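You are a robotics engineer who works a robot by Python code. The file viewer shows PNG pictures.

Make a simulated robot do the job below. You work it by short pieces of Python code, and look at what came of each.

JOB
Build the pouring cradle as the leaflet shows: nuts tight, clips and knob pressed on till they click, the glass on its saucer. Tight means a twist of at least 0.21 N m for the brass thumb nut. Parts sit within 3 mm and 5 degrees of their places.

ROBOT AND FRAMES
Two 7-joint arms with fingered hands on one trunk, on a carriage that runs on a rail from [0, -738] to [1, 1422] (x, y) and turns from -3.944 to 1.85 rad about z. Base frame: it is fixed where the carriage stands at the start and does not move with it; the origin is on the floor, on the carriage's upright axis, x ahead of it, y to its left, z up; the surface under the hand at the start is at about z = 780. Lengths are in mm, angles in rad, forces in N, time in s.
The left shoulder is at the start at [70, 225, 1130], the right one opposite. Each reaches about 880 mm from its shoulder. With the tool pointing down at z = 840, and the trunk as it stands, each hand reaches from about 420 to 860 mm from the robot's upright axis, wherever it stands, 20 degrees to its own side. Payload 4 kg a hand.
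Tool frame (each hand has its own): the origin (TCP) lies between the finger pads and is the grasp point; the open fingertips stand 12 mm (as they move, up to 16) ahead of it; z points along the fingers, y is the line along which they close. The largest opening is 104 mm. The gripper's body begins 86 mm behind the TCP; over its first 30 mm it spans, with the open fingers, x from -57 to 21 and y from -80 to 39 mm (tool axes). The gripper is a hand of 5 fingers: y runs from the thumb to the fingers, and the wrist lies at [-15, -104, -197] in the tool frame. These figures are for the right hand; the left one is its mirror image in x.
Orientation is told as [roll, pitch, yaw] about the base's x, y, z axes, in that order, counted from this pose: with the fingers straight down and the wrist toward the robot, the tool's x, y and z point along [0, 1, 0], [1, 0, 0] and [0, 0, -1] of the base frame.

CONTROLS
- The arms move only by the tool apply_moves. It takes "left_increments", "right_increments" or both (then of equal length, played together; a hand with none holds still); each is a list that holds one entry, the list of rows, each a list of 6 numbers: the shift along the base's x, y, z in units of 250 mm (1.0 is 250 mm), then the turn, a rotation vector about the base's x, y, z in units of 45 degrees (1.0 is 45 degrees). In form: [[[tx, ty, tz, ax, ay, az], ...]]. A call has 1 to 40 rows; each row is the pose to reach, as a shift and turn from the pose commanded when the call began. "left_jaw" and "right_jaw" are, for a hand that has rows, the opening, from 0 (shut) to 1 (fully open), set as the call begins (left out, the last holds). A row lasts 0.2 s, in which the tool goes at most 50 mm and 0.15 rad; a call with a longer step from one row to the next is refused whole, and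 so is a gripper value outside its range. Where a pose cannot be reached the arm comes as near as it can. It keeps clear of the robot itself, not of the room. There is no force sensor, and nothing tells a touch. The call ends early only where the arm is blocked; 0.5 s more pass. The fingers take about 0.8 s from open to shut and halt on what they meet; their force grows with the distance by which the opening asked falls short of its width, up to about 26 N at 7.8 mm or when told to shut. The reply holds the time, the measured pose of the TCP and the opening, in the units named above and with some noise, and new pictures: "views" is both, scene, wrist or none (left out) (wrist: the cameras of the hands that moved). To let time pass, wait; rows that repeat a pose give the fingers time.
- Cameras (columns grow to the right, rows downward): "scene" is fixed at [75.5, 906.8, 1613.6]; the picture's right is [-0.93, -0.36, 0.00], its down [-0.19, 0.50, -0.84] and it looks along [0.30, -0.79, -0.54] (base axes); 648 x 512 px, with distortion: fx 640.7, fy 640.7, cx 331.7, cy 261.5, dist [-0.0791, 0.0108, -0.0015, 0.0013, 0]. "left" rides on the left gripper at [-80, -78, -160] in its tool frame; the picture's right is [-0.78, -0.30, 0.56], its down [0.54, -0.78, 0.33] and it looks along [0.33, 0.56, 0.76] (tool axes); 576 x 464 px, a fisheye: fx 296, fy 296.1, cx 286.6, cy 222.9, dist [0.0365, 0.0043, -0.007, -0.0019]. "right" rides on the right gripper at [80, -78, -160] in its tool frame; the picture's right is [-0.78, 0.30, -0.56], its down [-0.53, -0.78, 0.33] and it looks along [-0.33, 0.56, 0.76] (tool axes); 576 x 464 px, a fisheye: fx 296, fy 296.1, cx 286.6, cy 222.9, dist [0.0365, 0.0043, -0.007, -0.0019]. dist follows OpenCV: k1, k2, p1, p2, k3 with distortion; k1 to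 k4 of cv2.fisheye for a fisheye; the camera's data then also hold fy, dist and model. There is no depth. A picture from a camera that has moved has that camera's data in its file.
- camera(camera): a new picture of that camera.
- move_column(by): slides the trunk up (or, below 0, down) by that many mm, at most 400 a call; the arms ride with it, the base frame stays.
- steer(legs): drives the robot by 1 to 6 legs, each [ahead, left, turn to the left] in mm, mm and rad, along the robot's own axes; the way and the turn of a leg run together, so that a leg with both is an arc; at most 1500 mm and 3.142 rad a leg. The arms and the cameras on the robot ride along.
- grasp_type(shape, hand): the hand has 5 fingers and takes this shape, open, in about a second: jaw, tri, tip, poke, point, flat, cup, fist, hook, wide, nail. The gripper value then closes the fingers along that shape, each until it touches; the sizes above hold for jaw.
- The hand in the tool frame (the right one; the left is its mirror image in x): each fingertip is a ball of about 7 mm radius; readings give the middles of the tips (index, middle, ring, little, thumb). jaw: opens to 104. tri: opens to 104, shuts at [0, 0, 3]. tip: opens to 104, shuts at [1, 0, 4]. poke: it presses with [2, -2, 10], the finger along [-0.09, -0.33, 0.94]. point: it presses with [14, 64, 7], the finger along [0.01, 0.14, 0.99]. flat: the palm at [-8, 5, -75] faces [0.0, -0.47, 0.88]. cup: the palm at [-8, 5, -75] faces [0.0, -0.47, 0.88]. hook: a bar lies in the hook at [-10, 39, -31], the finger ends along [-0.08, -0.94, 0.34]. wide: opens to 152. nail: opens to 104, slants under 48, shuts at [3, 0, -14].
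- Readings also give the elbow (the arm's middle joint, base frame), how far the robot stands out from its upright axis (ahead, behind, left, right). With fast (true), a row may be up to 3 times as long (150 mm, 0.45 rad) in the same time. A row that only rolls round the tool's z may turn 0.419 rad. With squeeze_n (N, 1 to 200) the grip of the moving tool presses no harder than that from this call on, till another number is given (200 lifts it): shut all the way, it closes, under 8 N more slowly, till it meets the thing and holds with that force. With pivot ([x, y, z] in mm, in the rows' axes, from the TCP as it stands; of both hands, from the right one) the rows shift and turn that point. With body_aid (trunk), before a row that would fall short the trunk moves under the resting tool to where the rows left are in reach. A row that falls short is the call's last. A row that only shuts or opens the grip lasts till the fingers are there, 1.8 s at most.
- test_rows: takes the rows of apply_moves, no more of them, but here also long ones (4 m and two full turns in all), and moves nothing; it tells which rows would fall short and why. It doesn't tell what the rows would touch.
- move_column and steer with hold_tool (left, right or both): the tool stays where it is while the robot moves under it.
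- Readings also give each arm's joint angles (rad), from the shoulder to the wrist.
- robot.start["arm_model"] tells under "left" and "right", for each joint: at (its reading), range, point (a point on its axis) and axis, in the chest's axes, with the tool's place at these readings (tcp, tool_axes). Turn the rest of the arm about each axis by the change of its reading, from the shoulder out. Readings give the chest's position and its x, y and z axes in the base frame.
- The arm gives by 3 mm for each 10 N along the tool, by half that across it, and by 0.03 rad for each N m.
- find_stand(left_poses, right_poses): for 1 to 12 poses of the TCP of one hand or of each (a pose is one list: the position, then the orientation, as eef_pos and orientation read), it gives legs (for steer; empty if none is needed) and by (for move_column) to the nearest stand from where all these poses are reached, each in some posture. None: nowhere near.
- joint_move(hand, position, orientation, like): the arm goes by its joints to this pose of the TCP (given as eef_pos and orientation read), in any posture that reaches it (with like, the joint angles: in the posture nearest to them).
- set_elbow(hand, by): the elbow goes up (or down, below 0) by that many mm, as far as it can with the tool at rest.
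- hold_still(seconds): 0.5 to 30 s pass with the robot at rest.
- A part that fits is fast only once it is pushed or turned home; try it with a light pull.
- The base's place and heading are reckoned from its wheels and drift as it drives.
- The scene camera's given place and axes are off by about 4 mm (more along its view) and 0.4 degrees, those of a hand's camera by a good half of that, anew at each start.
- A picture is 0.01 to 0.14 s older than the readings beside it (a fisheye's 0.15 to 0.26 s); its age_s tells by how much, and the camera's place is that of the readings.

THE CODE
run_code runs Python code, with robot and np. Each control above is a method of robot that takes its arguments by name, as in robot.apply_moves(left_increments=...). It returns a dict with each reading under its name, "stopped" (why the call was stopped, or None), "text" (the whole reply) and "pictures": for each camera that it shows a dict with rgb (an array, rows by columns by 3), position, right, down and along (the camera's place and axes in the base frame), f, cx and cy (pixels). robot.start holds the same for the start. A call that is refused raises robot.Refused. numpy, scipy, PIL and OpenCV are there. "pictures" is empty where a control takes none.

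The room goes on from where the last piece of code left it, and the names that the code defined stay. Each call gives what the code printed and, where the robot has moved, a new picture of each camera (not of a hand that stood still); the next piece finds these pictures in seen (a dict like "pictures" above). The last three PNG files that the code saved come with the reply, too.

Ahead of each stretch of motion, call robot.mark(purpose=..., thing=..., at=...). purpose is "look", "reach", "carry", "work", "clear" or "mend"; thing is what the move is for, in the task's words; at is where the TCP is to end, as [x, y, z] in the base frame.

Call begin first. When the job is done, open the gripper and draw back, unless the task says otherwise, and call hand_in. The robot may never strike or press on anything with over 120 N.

Request:
begin()

```text
The code runs in /workdir/runs/start0.
t: 0.0
left_eef_pos: [624.7, -72.0, 1096.0]
left_orientation: [-0.001, 0.001, 0.002]
left_width: 103.6
left_shape: jaw
left_fingertips: [[-6.1, 58.3, 2.5], [11.4, 58.8, 4.2], [28.1, 60.1, -0.8], [42.8, 56.7, -19.4], [0.3, -59.6, 2.2]]
left_joint angles: [1.511, -0.054, -0.934, 1.269, 0.66, -1.841, 0.948]
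left_elbow: [407.0, 191.1, 1122.6]
right_eef_pos: [369.7, -521.2, 1029.1]
right_orientation: [0.0, 0.0, -0.001]
right_width: 103.7
right_shape: jaw
right_fingertips: [[5.3, 57.6, 3.3], [-11.5, 59.3, 4.0], [-27.6, 59.6, 0.0], [-43.6, 57.0, -19.3], [0.0, -57.7, 1.7]]
right_joint angles: [0.223, 2.56, -0.833, 2.039, -0.087, 0.401, 2.248]
right_elbow: [24.8, -424.6, 1399.1]
trunk travel left (down, up): [-625.0, 315.0]
robot x, y, heading: [-0.2, 1.7, 0.006]
stands out: [701.0, 228.0, 1642.0, 958.0]
chest position: [0.6, 0.8, 1130.1]
chest axes: [[1.0, 0.0, 0.0], [0.0, 1.0, 0.0], [0.0, 0.0, 1.0]]
at 0 s; pictures: scene, right, left
```

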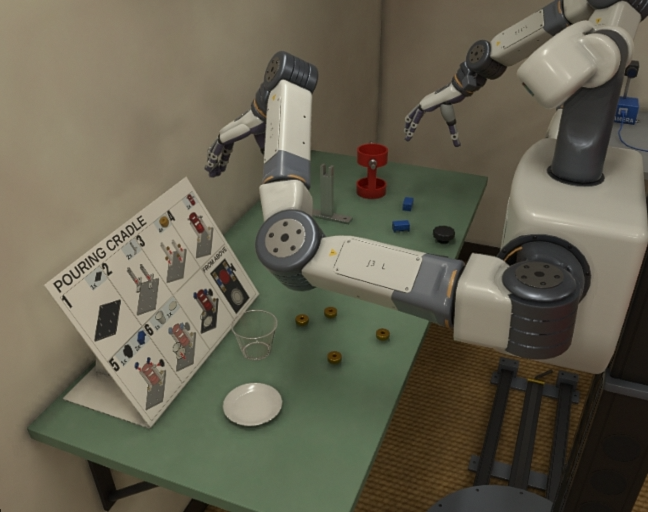

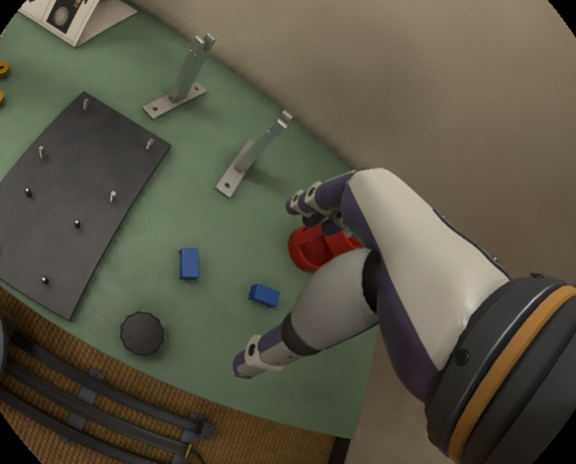

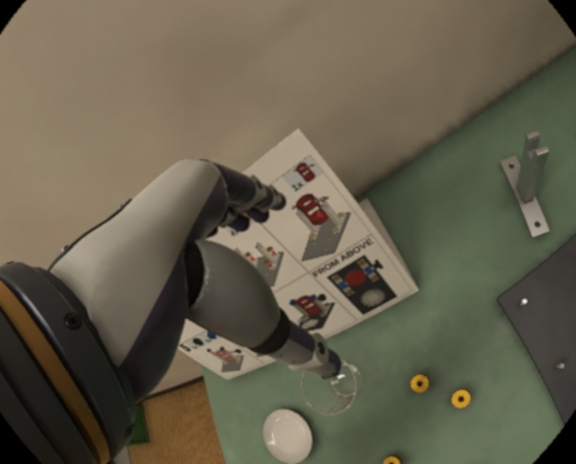

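```python
import cv2, numpy as np, os
from PIL import Image
print(robot.start.keys())
for k,v in robot.start.items():
    if k not in ('pictures','text'): print(k,v)
P0=robot.start['pictures']
for c,p in P0.items():
    print(c,{k:v for k,v in p.items() if k!='rgb'})
def crop(p,box,s,name):
    im=Image.fromarray(p['rgb'] if isinstance(p,dict) else p).crop(box)
    im=im.resize((int(im.width*s),int(im.height*s)),Image.BICUBIC); im.save(name)
crop(P0['scene'],(30,170,280,440),4,'a.png')
crop(P0['left'],(170,120,430,400),4,'b.png')
crop(P0['right'],(0,0,400,400),2.6,'c.png')
```

```text
dict_keys(['stopped', 'text', 't', 'left_eef_pos', 'left_orientation', 'left_width', 'left_shape', 'left_fingertips', 'left_joint angles', 'left_elbow', 'right_eef_pos', 'right_orientation', 'right_width', 'right_shape', 'right_fingertips', 'right_joint angles', 'right_elbow', 'trunk travel left (down, up)', 'robot x, y, heading', 'stands out', 'chest position', 'chest axes', 'pictures', 'arm_model'])
stopped None
t 0.0
left_eef_pos [624.7, -72.0, 1096.0]
left_orientation [-0.001, 0.001, 0.002]
left_width 103.6
left_shape jaw
left_fingertips [[-6.1, 58.3, 2.5], [11.4, 58.8, 4.2], [28.1, 60.1, -0.8], [42.8, 56.7, -19.4], [0.3, -59.6, 2.2]]
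left_joint angles [1.511, -0.054, -0.934, 1.269, 0.66, -1.841, 0.948]
left_elbow [407.0, 191.1, 1122.6]
right_eef_pos [369.7, -521.2, 1029.1]
right_orientation [0.0, 0.0, -0.001]
right_width 103.7
right_shape jaw
right_fingertips [[5.3, 57.6, 3.3], [-11.5, 59.3, 4.0], [-27.6, 59.6, 0.0], [-43.6, 57.0, -19.3], [0.0, -57.7, 1.7]]
right_joint angles [0.223, 2.56, -0.833, 2.039, -0.087, 0.401, 2.248]
right_elbow [24.8, -424.6, 1399.1]
trunk travel left (down, up) [-625.0, 315.0]
robot x, y, heading [-0.2, 1.7, 0.006]
stands out [701.0, 228.0, 1642.0, 958.0]
chest position [0.6, 0.8, 1130.1]
chest axes [[1.0, 0.0, 0.0], [0.0, 1.0, 0.0], [0.0, 0.0, 1.0]]
arm_model {'left': {'at': [1.51128, -0.05358, -0.9334, 1.2692, 0.66008, -1.84185, 0.94771], 'range': [[-1.15192, 2.96706], [-0.40143, 2.56563], [-2.56563, 2.56563], [0.03491, 2.51327], [-2.86234, 2.86234], [-2.00713, 2.00713], [-3.00197, 3.00197]], 'point': [[70.0, 155.0, 0.0], [70.0, 225.0, 0.0], [171.6, 219.5, -6.0], [408.7, 190.7, -8.2], [457.4, 114.4, 43.6], [520.2, -55.8, 163.8], [553.3, -55.8, 119.8]], 'axis': [[0.0, -1.0, 0.0], [0.0594, 0.0, 0.9982], [-0.9968, 0.0536, 0.0593], [-0.0796, -0.5943, -0.8003], [-0.2888, 0.7822, -0.5521], [-0.6479, -0.5842, -0.4888], [-0.6018, -0.0007, 0.7986]], 'slides': [False, False, False, False, False, False, False], 'tcp': [624.7, -70.7, -33.5], 'tool_axes': [[-0.001, 1.0, 0.0001], [1.0, 0.001, 0.0], [0.0, 0.0001, -1.0]]}, 'right': {'at': [0.2241, 2.5597, -0.83322, 2.03907, -0.08692, 0.40108, 2.24798], 'range': [[-1.15192, 2.96706], [-0.40143, 2.56563], [-2.56563, 2.56563], [0.03491, 2.51327], [-2.86234, 2.86234], [-2.00713, 2.00713], [-3.00197, 3.00197]], 'point': [[70.0, -155.0, 0.0], [70.0, -225.0, 0.0], [51.0, -281.1, 83.1], [21.8, -424.3, 272.0], [101.9, -470.8, 224.1], [265.0, -536.8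, 96.1], [298.1, -536.8, 52.2]], 'axis': [[0.0, -1.0, 0.0], [-0.975, 0.0, -0.2223], [-0.1857, -0.5497, 0.8145], [0.6395, 0.5617, 0.5249], [0.7495, -0.3037, -0.5882], [0.6222, 0.6264, 0.4695], [0.6019, 0.0007, -0.7986]], 'slides': [False, False, False, False, False, False, False], 'tcp': [369.5, -521.7, -101.1], 'tool_axes': [[-0.0002, 1.0, 0.0008], [1.0, 0.0002, 0.0001], [0.0001, 0.0008, -1.0]]}}
scene {'position': array([  75.5,  906.8, 1613.6]), 'right': array([-0.9331, -0.3596,  0.    ]), 'down': array([-0.1943,  0.5041, -0.8415]), 'along': array([ 0.3026, -0.7852, -0.5402]), 'f': 640.7, 'cx': 331.7, 'cy': 261.5, 'fy': 640.7, 'dist': array([-0.0791,  0.0108, -0.0015,  0.0013,  0.    ]), 'model': 'radial', 'age_s': 0.128}
right {'position': array([ 291.8, -440.3, 1189. ]), 'right': array([ 0.2963, -0.7759,  0.557 ]), 'down': array([-0.7763, -0.5354, -0.3327]), 'along': array([ 0.5563, -0.3339, -0.761 ]), 'f': 296.0, 'cx': 286.6, 'cy': 222.9, 'fy': 296.1, 'dist': array([ 0.0365,  0.0043, -0.007 , -0.0019]), 'model': 'fisheye', 'age_s': 0.207}
left {'position': array([ 547.9, -150.1, 1256.2]), 'right': array([-0.2955, -0.776 , -0.5573]), 'down': array([-0.7778,  0.5341, -0.3313]), 'along': array([ 0.5547,  0.3356, -0.7613]), 'f': 296.0, 'cx': 286.6, 'cy': 222.9, 'fy': 296.1, 'dist': array([ 0.0365,  0.0043, -0.007 , -0.0019]), 'model': 'fisheye', 'age_s': 0.178}
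at 0 s; pictures: a.png, b.png, c.png
```

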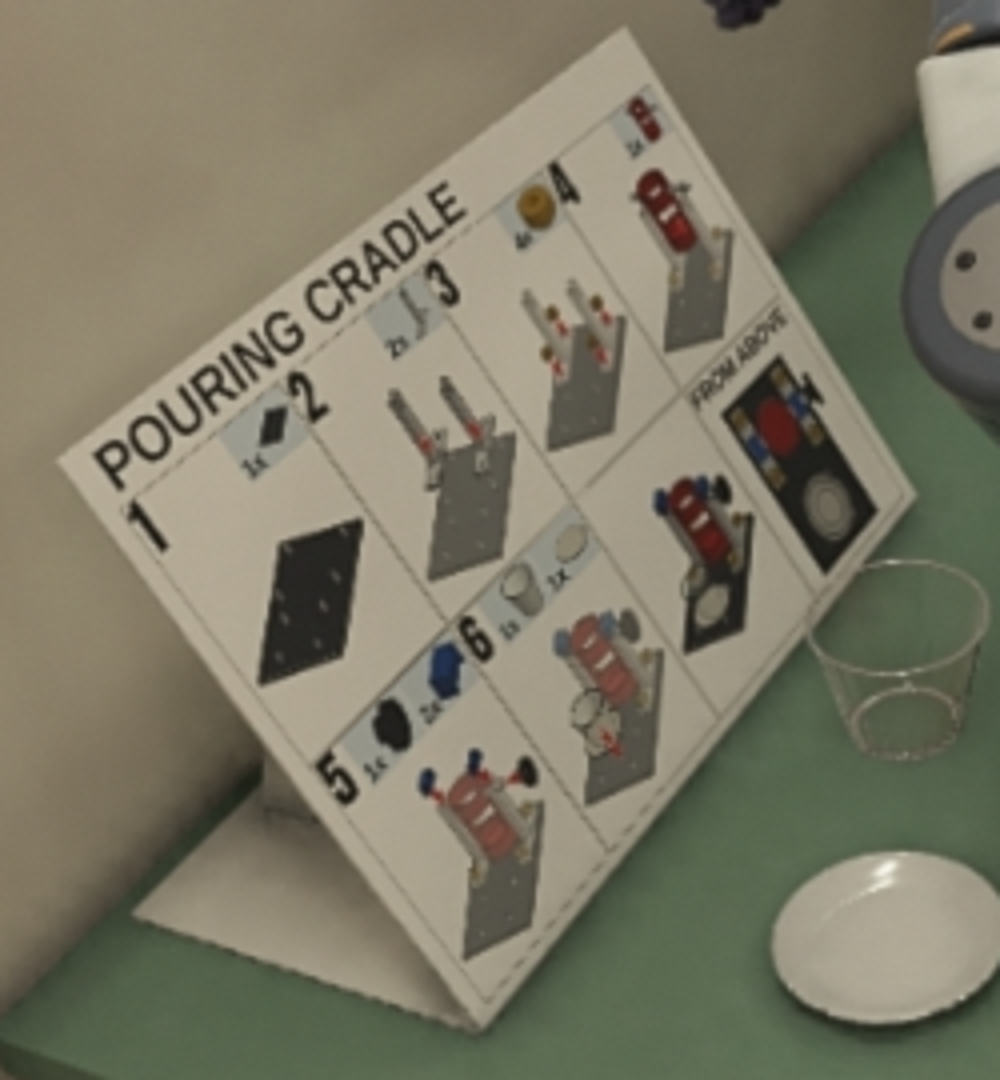

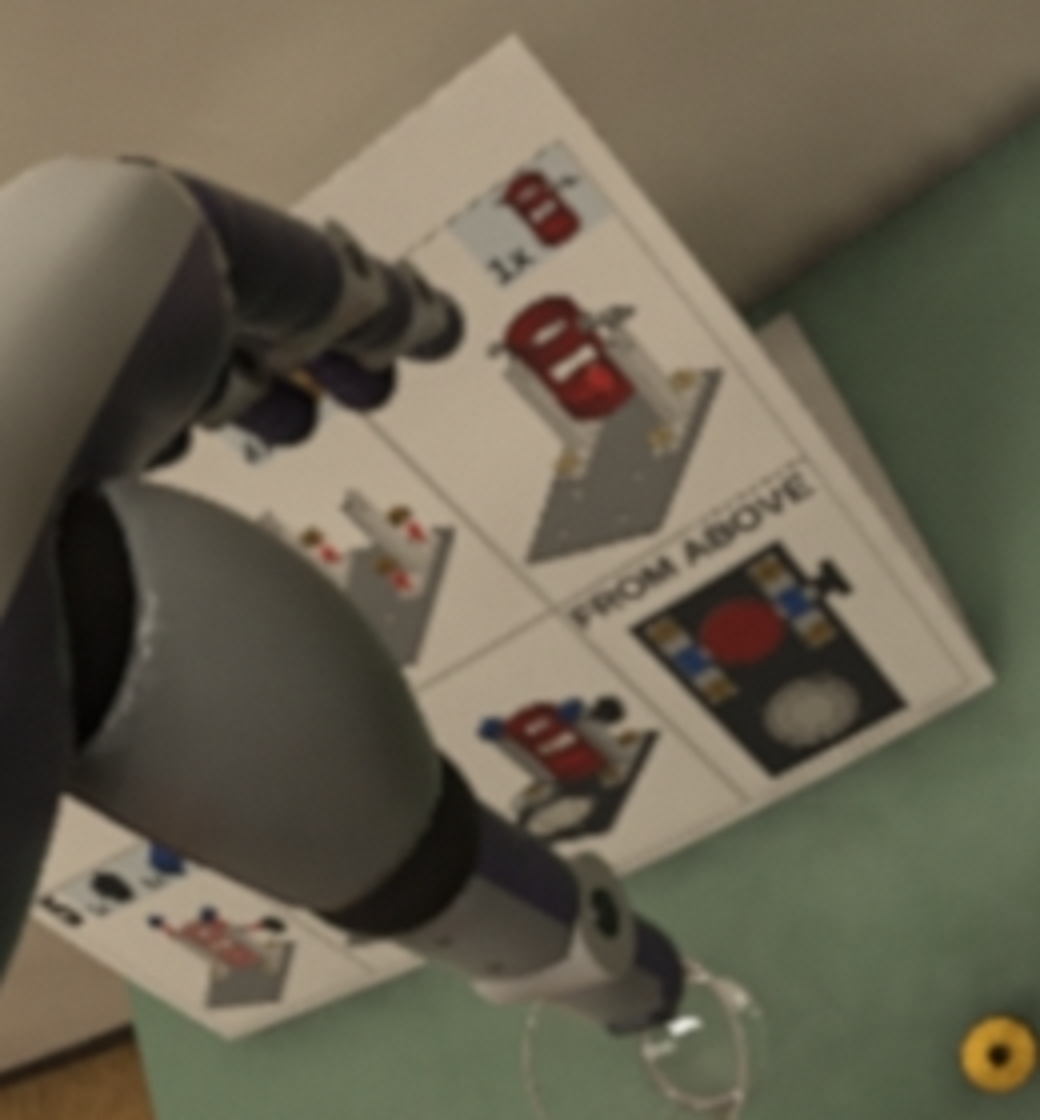

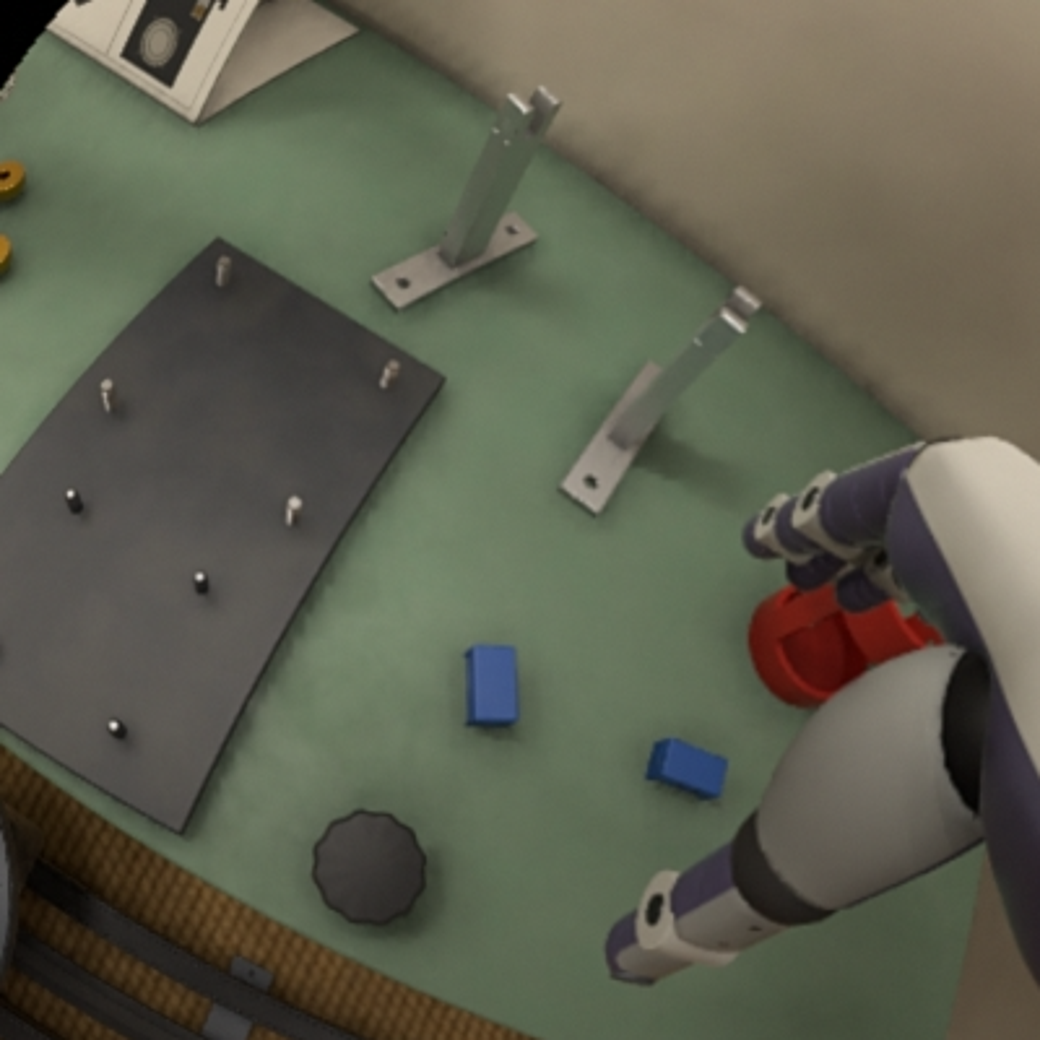

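```python
from scipy.spatial.transform import Rotation as Rot
import time
def camR(p): return np.array([p['right'],p['down'],p['along']],float)
def orth(R):
    u,s,vt=np.linalg.svd(R); return u@vt
def proj(p,X):
    X=np.asarray(X,float); sh=X.shape[:-1]
    c=(X.reshape(-1,3)-p['position'])@orth(camR(p)).T
    d=p['dist']
    if p['model']=='fisheye':
        r=np.hypot(c[:,0],c[:,1])+1e-12; th=np.arctan2(r,c[:,2]); t2=th*th
        td=th*(1+d[0]*t2+d[1]*t2**2+d[2]*t2**3+d[3]*t2**4)
        td=np.where(th>1.45,10,td)
        u=c[:,0]/r*td; v=c[:,1]/r*td
    else:
        x=c[:,0]/c[:,2]; y=c[:,1]/c[:,2]; r2=x*x+y*y
        k=1+d[0]*r2+d[1]*r2**2+d[4]*r2**3
        u=x*k+2*d[2]*x*y+d[3]*(r2+2*x*x); v=y*k+d[2]*(r2+2*y*y)+2*d[3]*x*y
    return np.stack([u*p['f']+p['cx'],v*p['fy']+p['cy']],-1).reshape(sh+(2,))
def ray(p,uv):
    uv=np.asarray(uv,float).reshape(-1,2); d=p['dist']
    u=(uv[:,0]-p['cx'])/p['f']; v=(uv[:,1]-p['cy'])/p['fy']
    if p['model']=='fisheye':
        td=np.hypot(u,v)+1e-12; th=td.copy()
        for _ in range(30):
            t2=th*th; th=td/(1+d[0]*t2+d[1]*t2**2+d[2]*t2**3+d[3]*t2**4)
        c=np.stack([u/td*np.sin(th),v/td*np.sin(th),np.cos(th)],-1)
    else:
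        x,y=u.copy(),v.copy()
        for _ in range(30):
            r2=x*x+y*y;k=1+d[0]*r2+d[1]*r2**2+d[4]*r2**3
            x,y=(u-2*d[2]*x*y-d[3]*(r2+2*x*x))/k,(v-d[2]*(r2+2*y*y)-2*d[3]*x*y)/k
        c=np.stack([x,y,np.ones_like(x)],-1); c/=np.linalg.norm(c,axis=1)[:,None]
    return c@orth(camR(p))
def onz(p,uv,z):
    r=ray(p,uv); t=(z-p['position'][2])/r[:,2]
    return np.squeeze(p['position']+r*t[:,None])
def tri(obs):
    A=np.zeros((3,3));b=np.zeros(3);L=[]
    for p,uv in obs:
        r=ray(p,uv)[0];M=np.eye(3)-np.outer(r,r);A+=M;b+=M@p['position'];L.append((M,p['position']))
    X=np.linalg.solve(A,b)
    return X,[float(np.linalg.norm(M@(X-o))) for M,o in L]
def shot(cam,n=6):
    ps=[robot.camera(camera=cam)['pictures'][cam] for _ in range(n)]
    q=dict(ps[0]); q['rgb']=np.clip(np.mean([p['rgb'].astype(np.float32) for p in ps],0)+.5,0,255).astype(np.uint8)
    for k in ('position','right','down','along'): q[k]=np.mean([p[k] for p in ps],0)
    return q
def samp(p,X):
    uv=proj(p,X).astype(np.float32)
    return cv2.remap(p['rgb'],uv[...,0],uv[...,1],cv2.INTER_CUBIC)
def gam(im,g): return (255*(im/255.)**g).astype(np.uint8)
def top(p,z,x0,x1,y0,y1,s,name=None,grid=50,g=1):
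    # picture up = +x, picture left = +y
    xs=x1-np.arange(int((x1-x0)*s))/s; ys=y1-np.arange(int((y1-y0)*s))/s
    X=np.stack(list(np.meshgrid(xs,ys,indexing='ij'))+[np.full((len(xs),len(ys)),float(z))],-1)
    im=np.ascontiguousarray(gam(samp(p,X),g))
    if grid:
        ov=im.copy()
        for x in np.arange(np.ceil(x0/grid)*grid,x1,grid):
            r=int(round((x1-x)*s)); cv2.line(ov,(0,r),(im.shape[1],r),(255,255,0),1)
        for y in np.arange(np.ceil(y0/grid)*grid,y1,grid):
            c=int(round((y1-y)*s)); cv2.line(ov,(c,0),(c,im.shape[0]),(255,255,0),1)
        im=cv2.addWeighted(im,.75,ov,.25,0)
        for x in np.arange(np.ceil(x0/grid)*grid,x1,grid):
            r=int(round((x1-x)*s)); cv2.putText(im,'%d'%x,(2,r-2),0,.4,(255,255,0),1)
        for y in np.arange(np.ceil(y0/grid)*grid,y1,grid):
            c=int(round((y1-y)*s)); cv2.putText(im,'%d'%y,(c+2,12),0,.4,(255,255,0),1)
    if name: Image.fromarray(im).save(name)
    return im
def zoom(p,box,s,name=None,grid=10,g=1,pts=None):
    u0,v0,u1,v1=box
    us=u0+np.arange(int((u1-u0)*s))/s; vs=v0+np.arange(int((v1-v0)*s))/s
    U,V=np.meshgrid(us,vs)
    im=np.ascontiguousarray(gam(cv2.remap(p['rgb'],U.astype(np.float32),V.astype(np.float32),cv2.INTER_CUBIC),g))
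    if grid:
        for u in np.arange(np.ceil(u0/grid)*grid,u1,grid):
            c=int(round((u-u0)*s)); cv2.line(im,(c,0),(c,6),(255,255,0),1); cv2.putText(im,'%d'%u,(c+2,16),0,.35,(255,255,0),1)
            for v in np.arange(np.ceil(v0/grid)*grid,v1,grid):
                r=int(round((v-v0)*s)); im[r:r+1,c:c+1]=(255,255,0)
        for v in np.arange(np.ceil(v0/grid)*grid,v1,grid):
            r=int(round((v-v0)*s)); cv2.line(im,(0,r),(6,r),(255,255,0),1); cv2.putText(im,'%d'%v,(8,r+4),0,.35,(255,255,0),1)
    if pts is not None:
        for q in proj(p,np.asarray(pts,float).reshape(-1,3)):
            cv2.circle(im,(int(round((q[0]-u0)*s)),int(round((q[1]-v0)*s))),1,(255,0,255),-1)
    if name: Image.fromarray(im).save(name)
    return im
np.set_printoptions(precision=2,suppress=True,linewidth=160)
t0=time.time()
S0=shot('scene',10);L0=shot('left',10);R0=shot('right',10)
print(time.time()-t0, robot.camera(camera='scene')['t'])
top(R0,780,200,850,-800,100,1.3,'a.png')
top(L0,780,200,850,-450,450,1.3,'b.png')
top(S0,780,200,850,-800,500,1.0,'c.png')
```

```text
Traceback (most recent call last):
  File "code2", line 92, in <module>
    print(time.time()-t0, robot.camera(camera='scene')['t'])
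                          ~~~~~~~~~~~~~~~~~~~~~~~~~~~~^^^^^
KeyError: 't'
at 0 s; pictures: none, as the robot has not moved
```

```python
print(time.time()-t0, {k:v for k,v in robot.camera(camera='scene').items() if k!='pictures'})
top(R0,780,200,850,-800,100,1.3,'a.png')
top(L0,780,200,850,-450,450,1.3,'b.png')
top(S0,780,200,850,-800,500,1.0,'c.png')
import subprocess
```

```text
29.74280548095703 {'stopped': None, 'text': 'taken', 'taken': ''}
at 0 s; pictures: a.png, b.png, c.png
```

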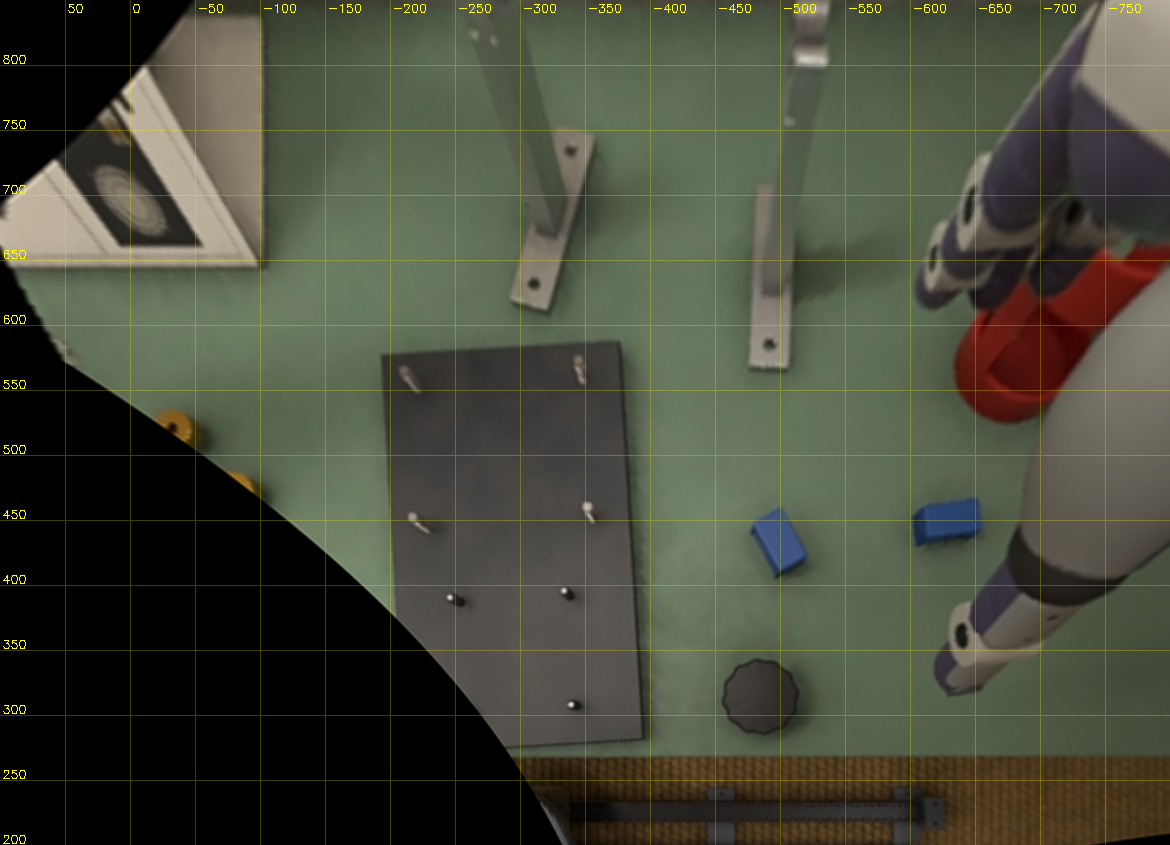

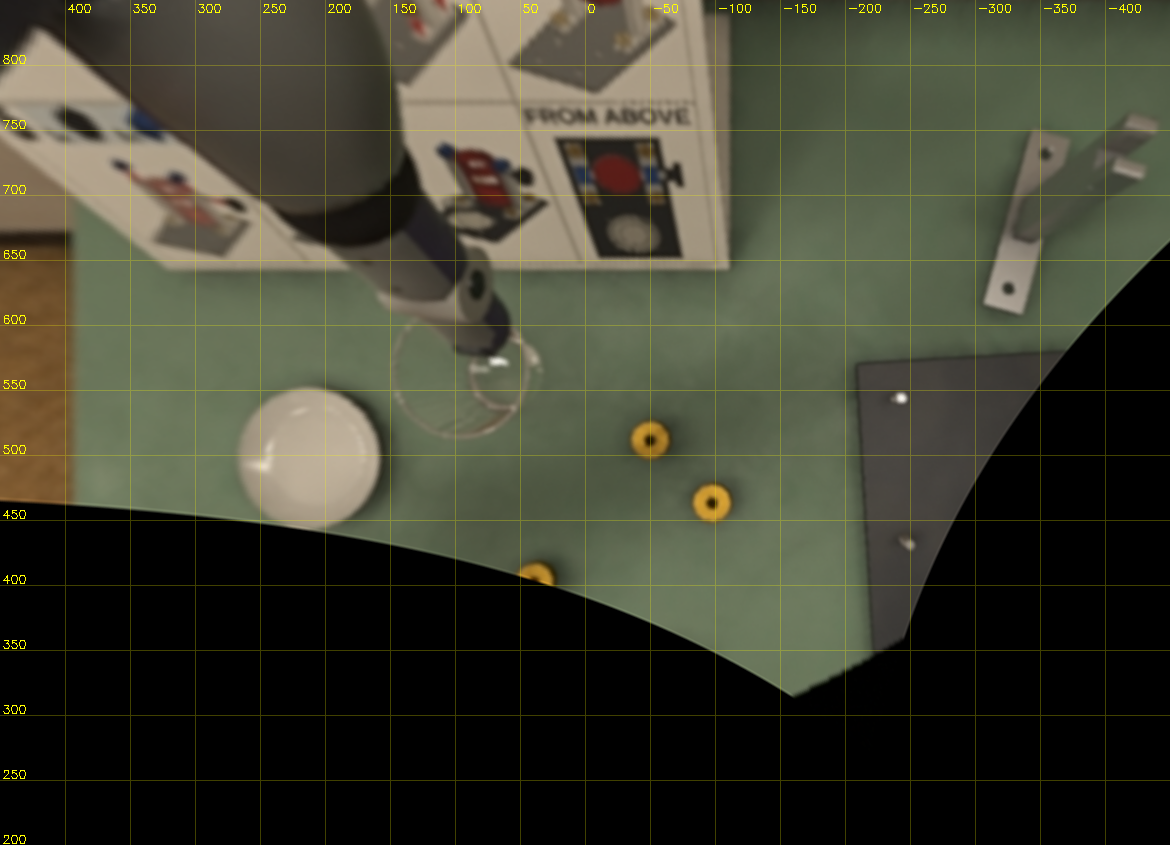

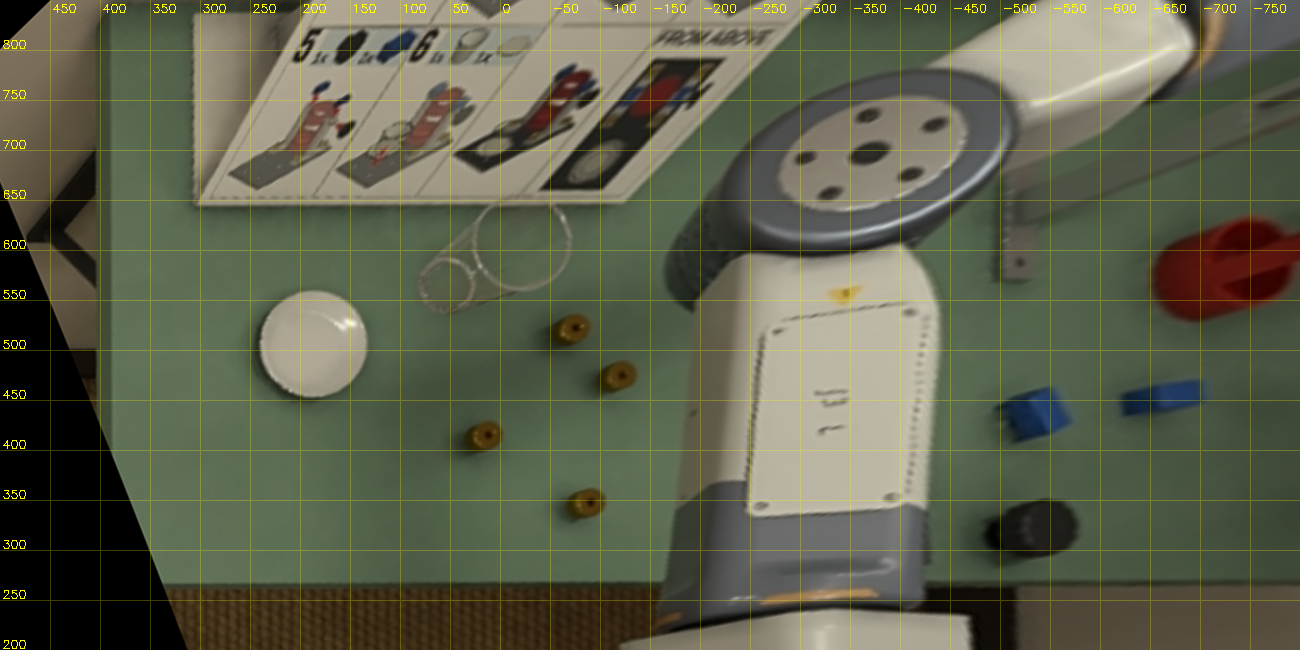

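```python
bl=onz(S0,(150.5,427.5),780); br=onz(S0,(259,294),780); print(bl,br)
X,e=tri([(S0,(186.5,176.5)),(L0,(298.5,128.5))]); print(X,e)
X2,e=tri([(S0,(259,294)),(L0,(418.5,290))]); print(X2,e)
X3,e=tri([(S0,(150.5,427.5)),(L0,(226.5,379.5))]); print(X3,e)
def plane(p,o,a,b,w,h):
    U,V=np.meshgrid(np.linspace(0,1,w),np.linspace(0,1,h))
    return samp(p,o+U[...,None]*a+V[...,None]*b)
a=X2-X3; b=X2-X
S1=shot('scene',30); L1=shot('left',20)
Image.fromarray(gam(plane(S1,X3-b,a,b,1500,1050),.8)).save('a.png')
Image.fromarray(gam(plane(L1,X3-b,a,b,1500,1050),.8)).save('b.png')
```

```text
[643.92 305.07 780.  ] [ 645.72 -120.83  780.  ]
[ 791.31 -111.08 1048.86] [1.0536840748142273, 1.0536840748138045]
[ 640.96 -111.21  787.77] [0.523834268015042, 0.5238342680150221]
[639.61 311.6  789.18] [1.6857596337355416, 1.6857596337357927]
at 0 s; pictures: a.png, b.png
```

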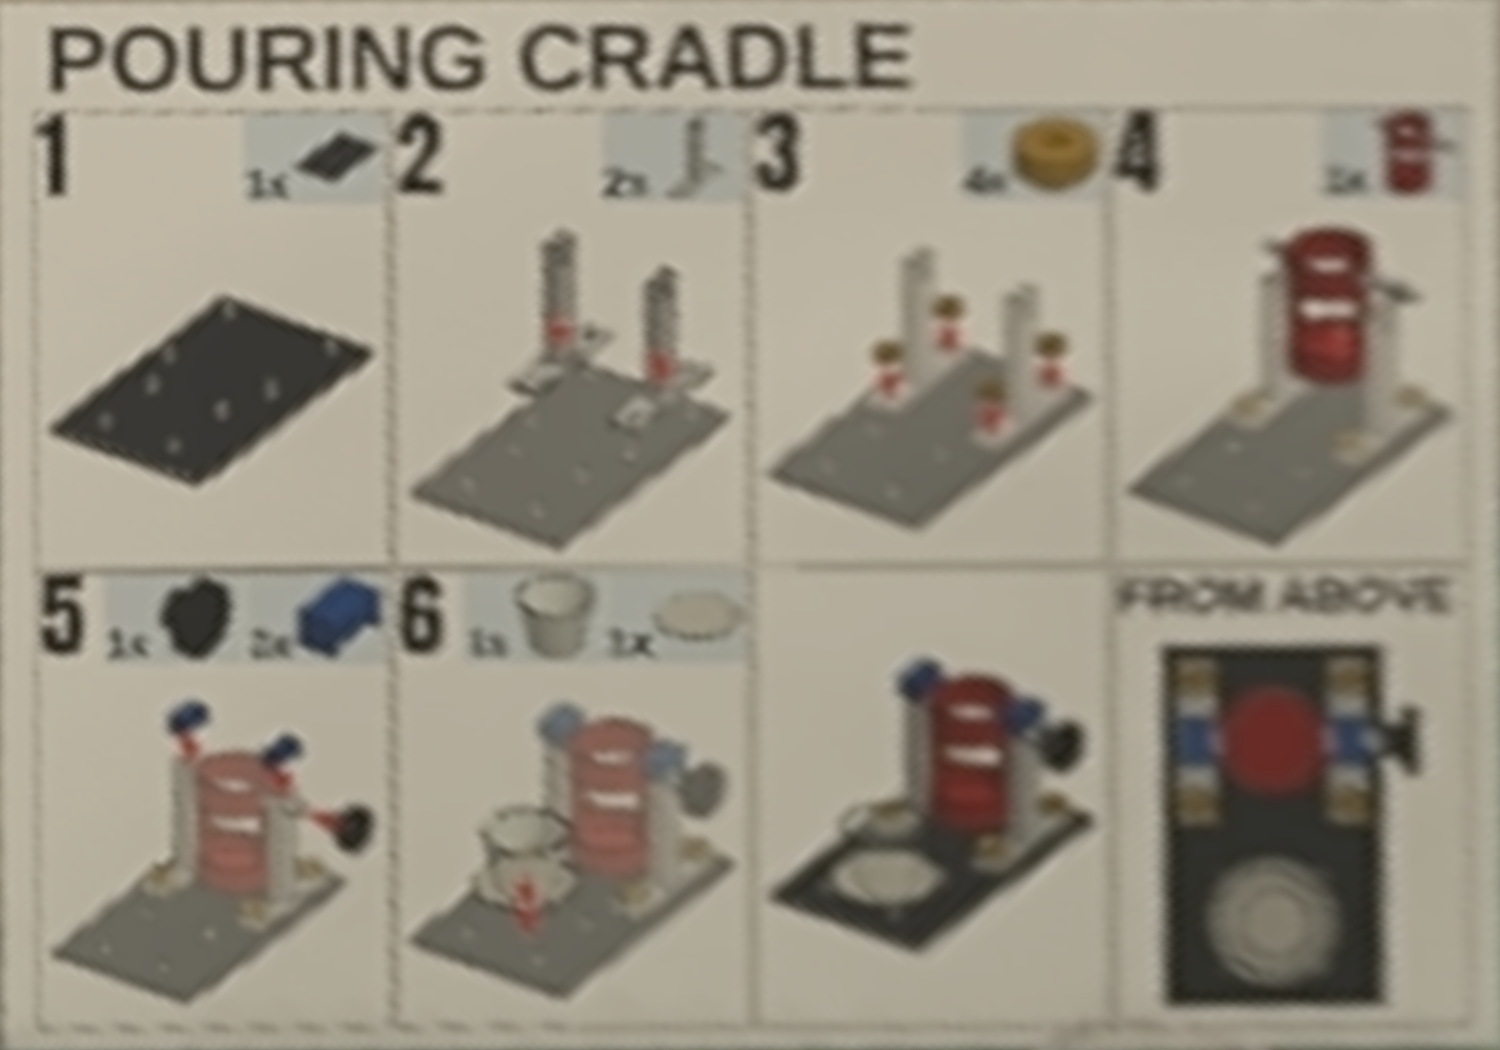

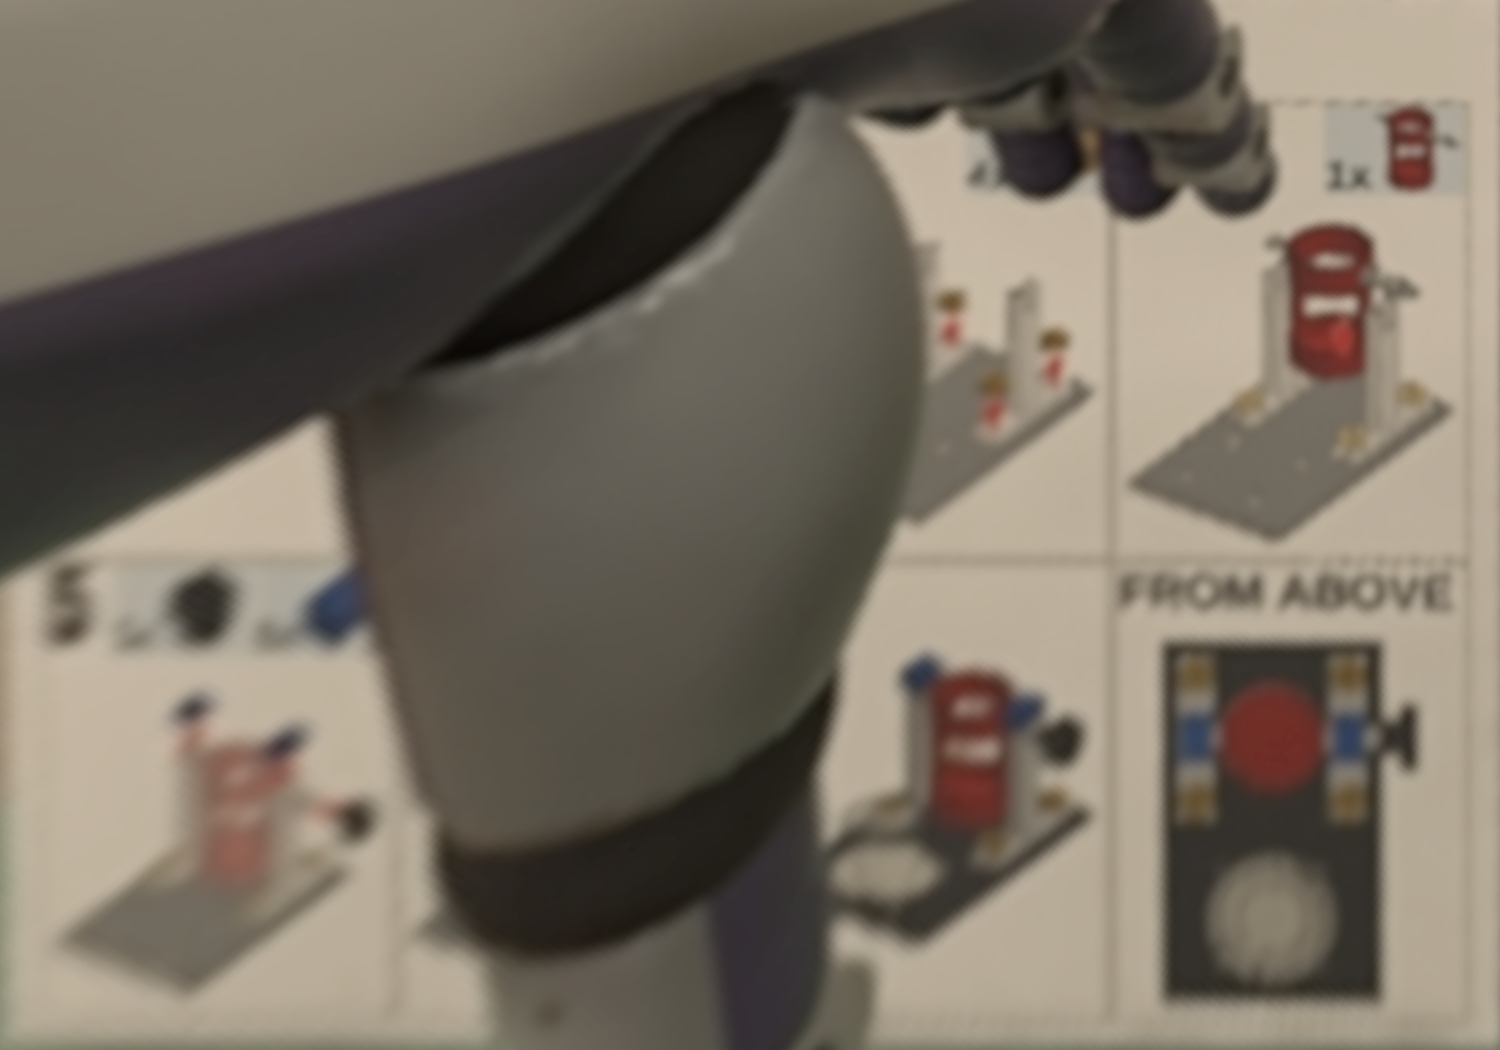

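```python
R1=shot('right',20)
zoom(S1,(300,130,470,260),8,'a.png',g=.7)
zoom(R1,(130,20,310,210),6.5,'b.png',g=.8)
zoom(L1,(480,115,576,255),8,'c.png',g=.8)
for nm,a,b in (('R',R0,R1),('L',L0,L1),('S',S0,S1)):
    print(nm,a['position'],b['position'],a['along'],b['along'])
for i in range(4):
    p=robot.camera(camera='right')['pictures']['right']; print(p['position'],repr(p['right']*1000),p['age_s'])
```

```text
R [ 291.8 -440.3 1189. ] [ 291.8 -440.3 1189. ] [ 0.56 -0.33 -0.76] [ 0.56 -0.33 -0.76]
L [ 547.9 -150.1 1256.2] [ 547.9 -150.1 1256.2] [ 0.55  0.34 -0.76] [ 0.55  0.34 -0.76]
S [  75.5  906.8 1613.6] [  75.5  906.8 1613.6] [ 0.3  -0.79 -0.54] [ 0.3  -0.79 -0.54]
[ 291.8 -440.3 1189. ] array([ 296.3, -775.9,  557. ]) 0.207
[ 291.8 -440.3 1189. ] array([ 296.3, -775.9,  557. ]) 0.207
[ 291.8 -440.3 1189. ] array([ 296.3, -775.9,  557. ]) 0.207
[ 291.8 -440.3 1189. ] array([ 296.3, -775.9,  557. ]) 0.207
at 0 s; pictures: a.png, b.png, c.png
```

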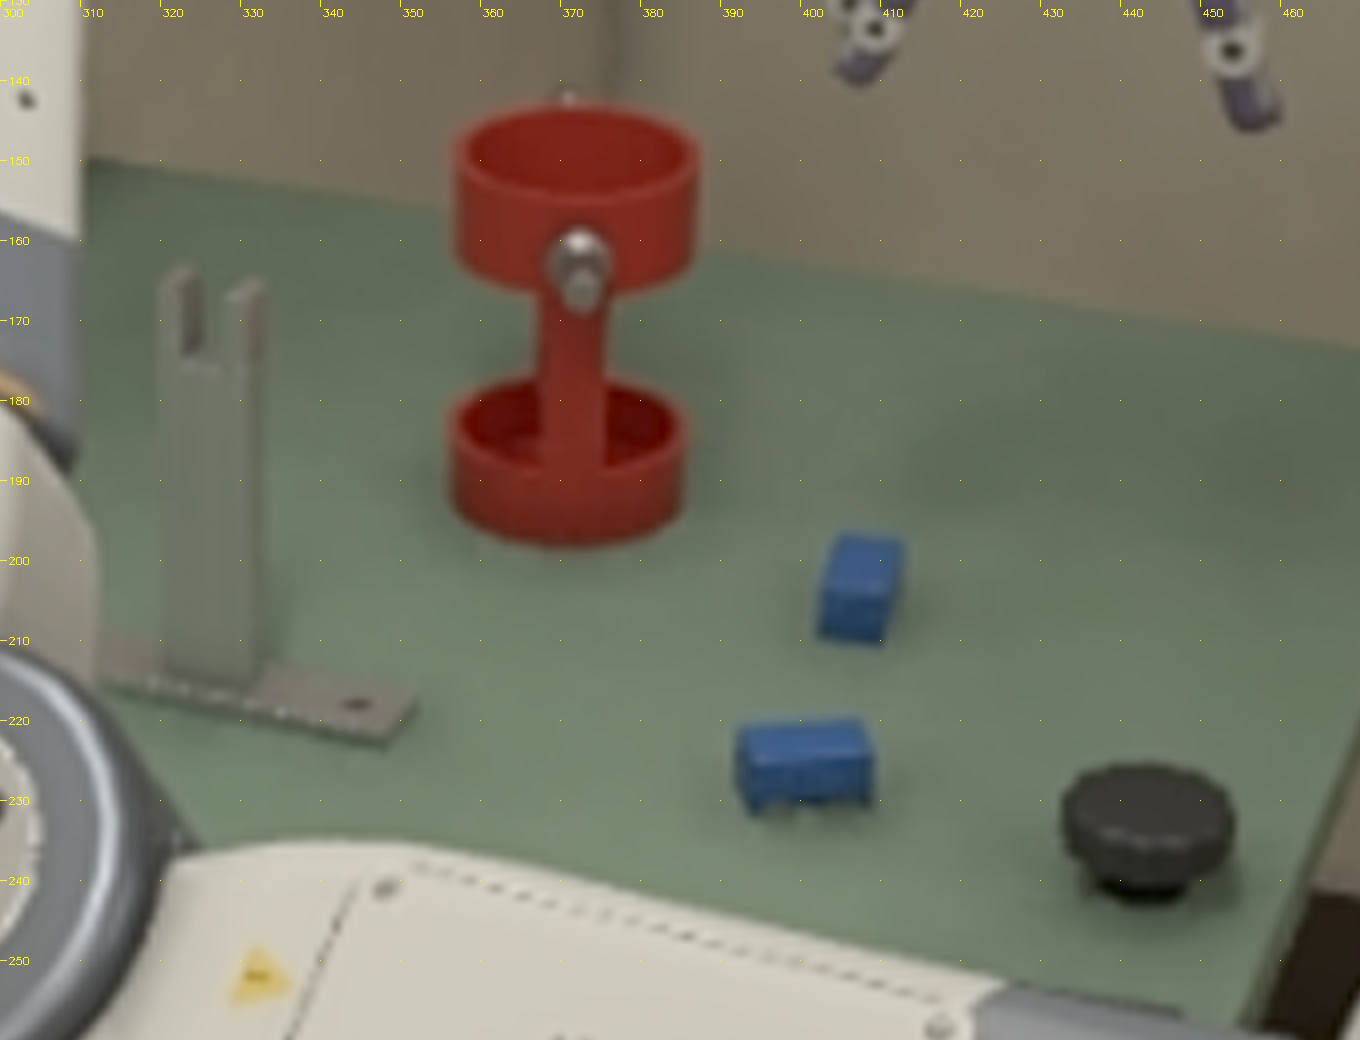

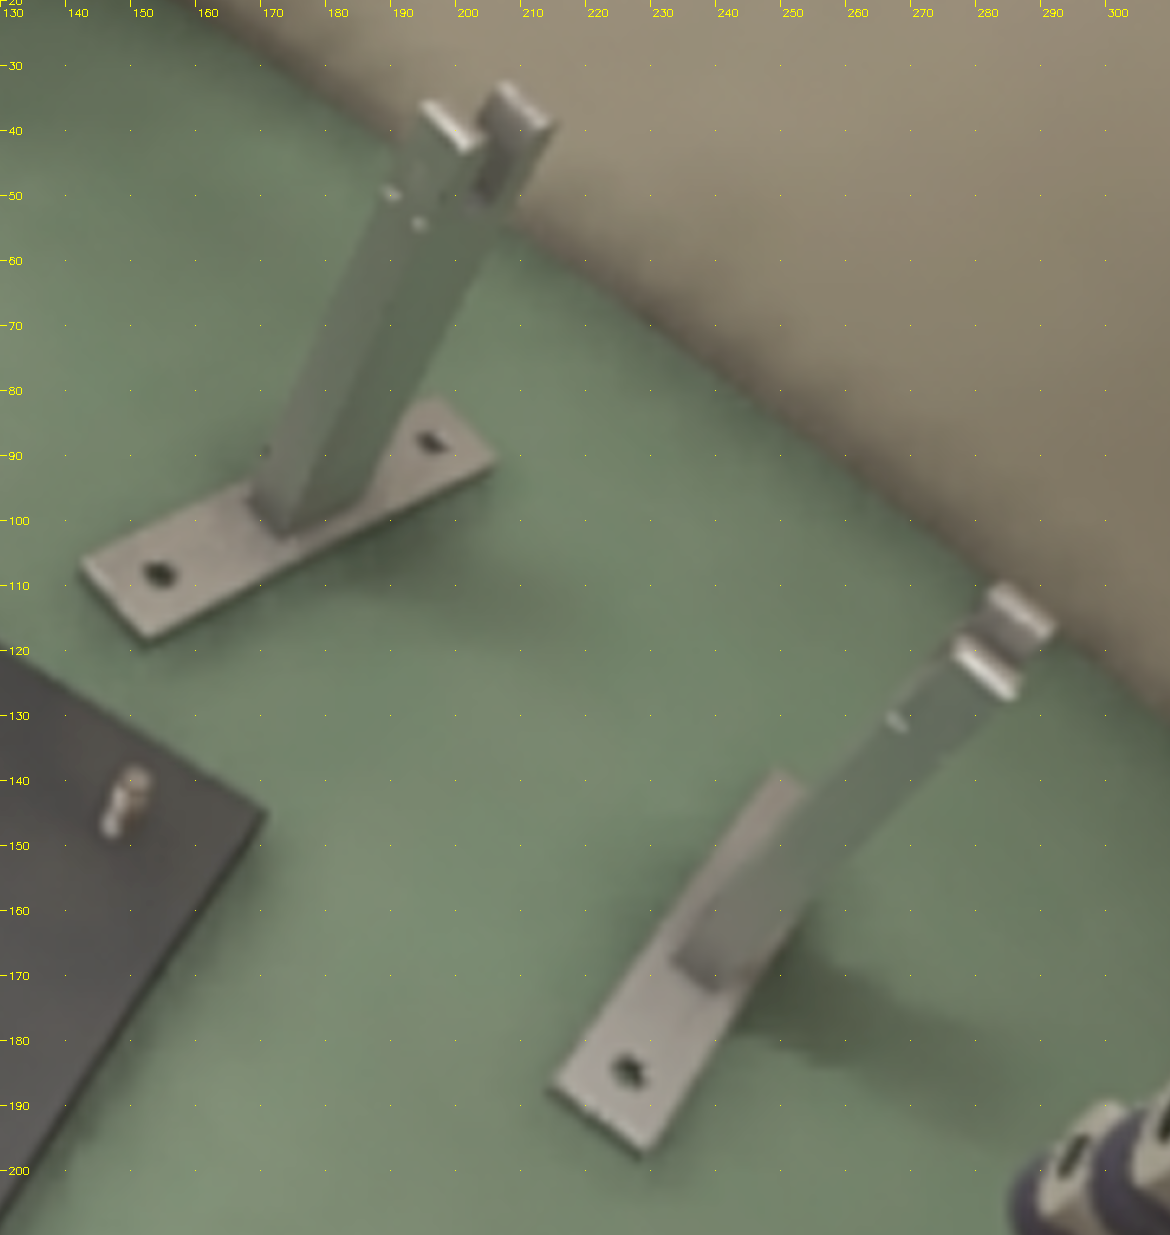

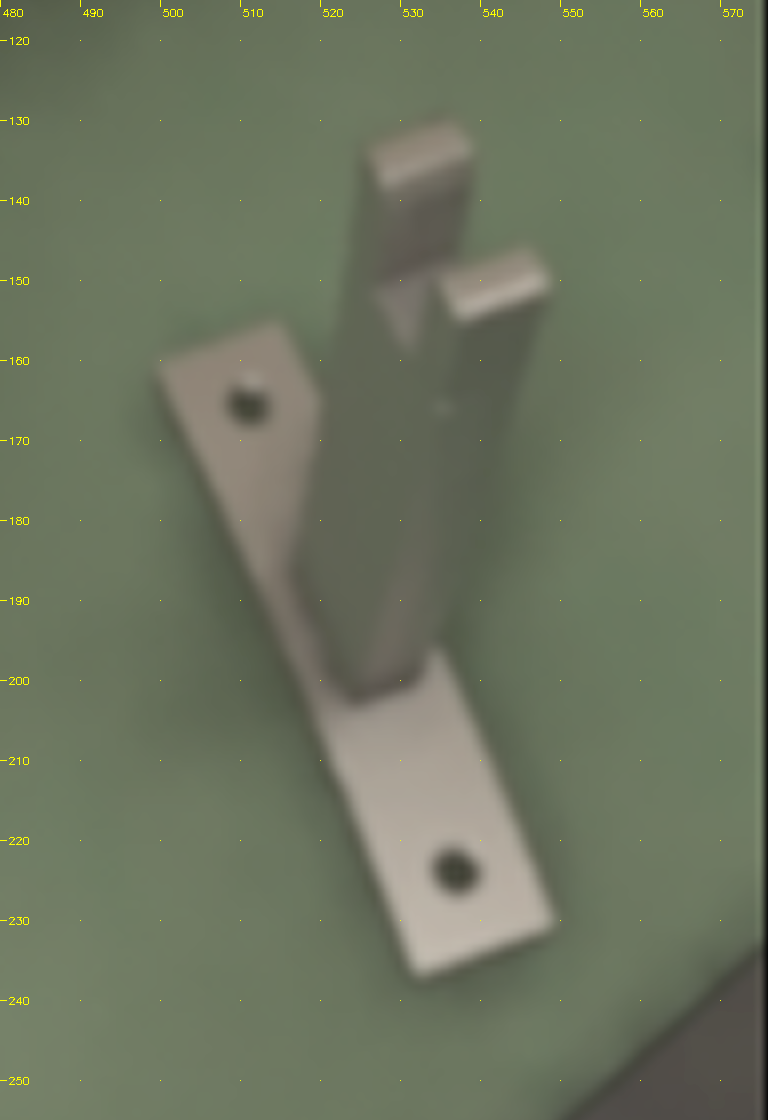

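```python
zoom(R1,(0,30,180,330),4.6,'a.png',g=.7)
zoom(L1,(370,270,576,464),6,'b.png',g=.7)
zoom(S1,(215,285,400,435),7,'c.png',g=.8)
```

```text
at 0 s; pictures: a.png, b.png, c.png
```

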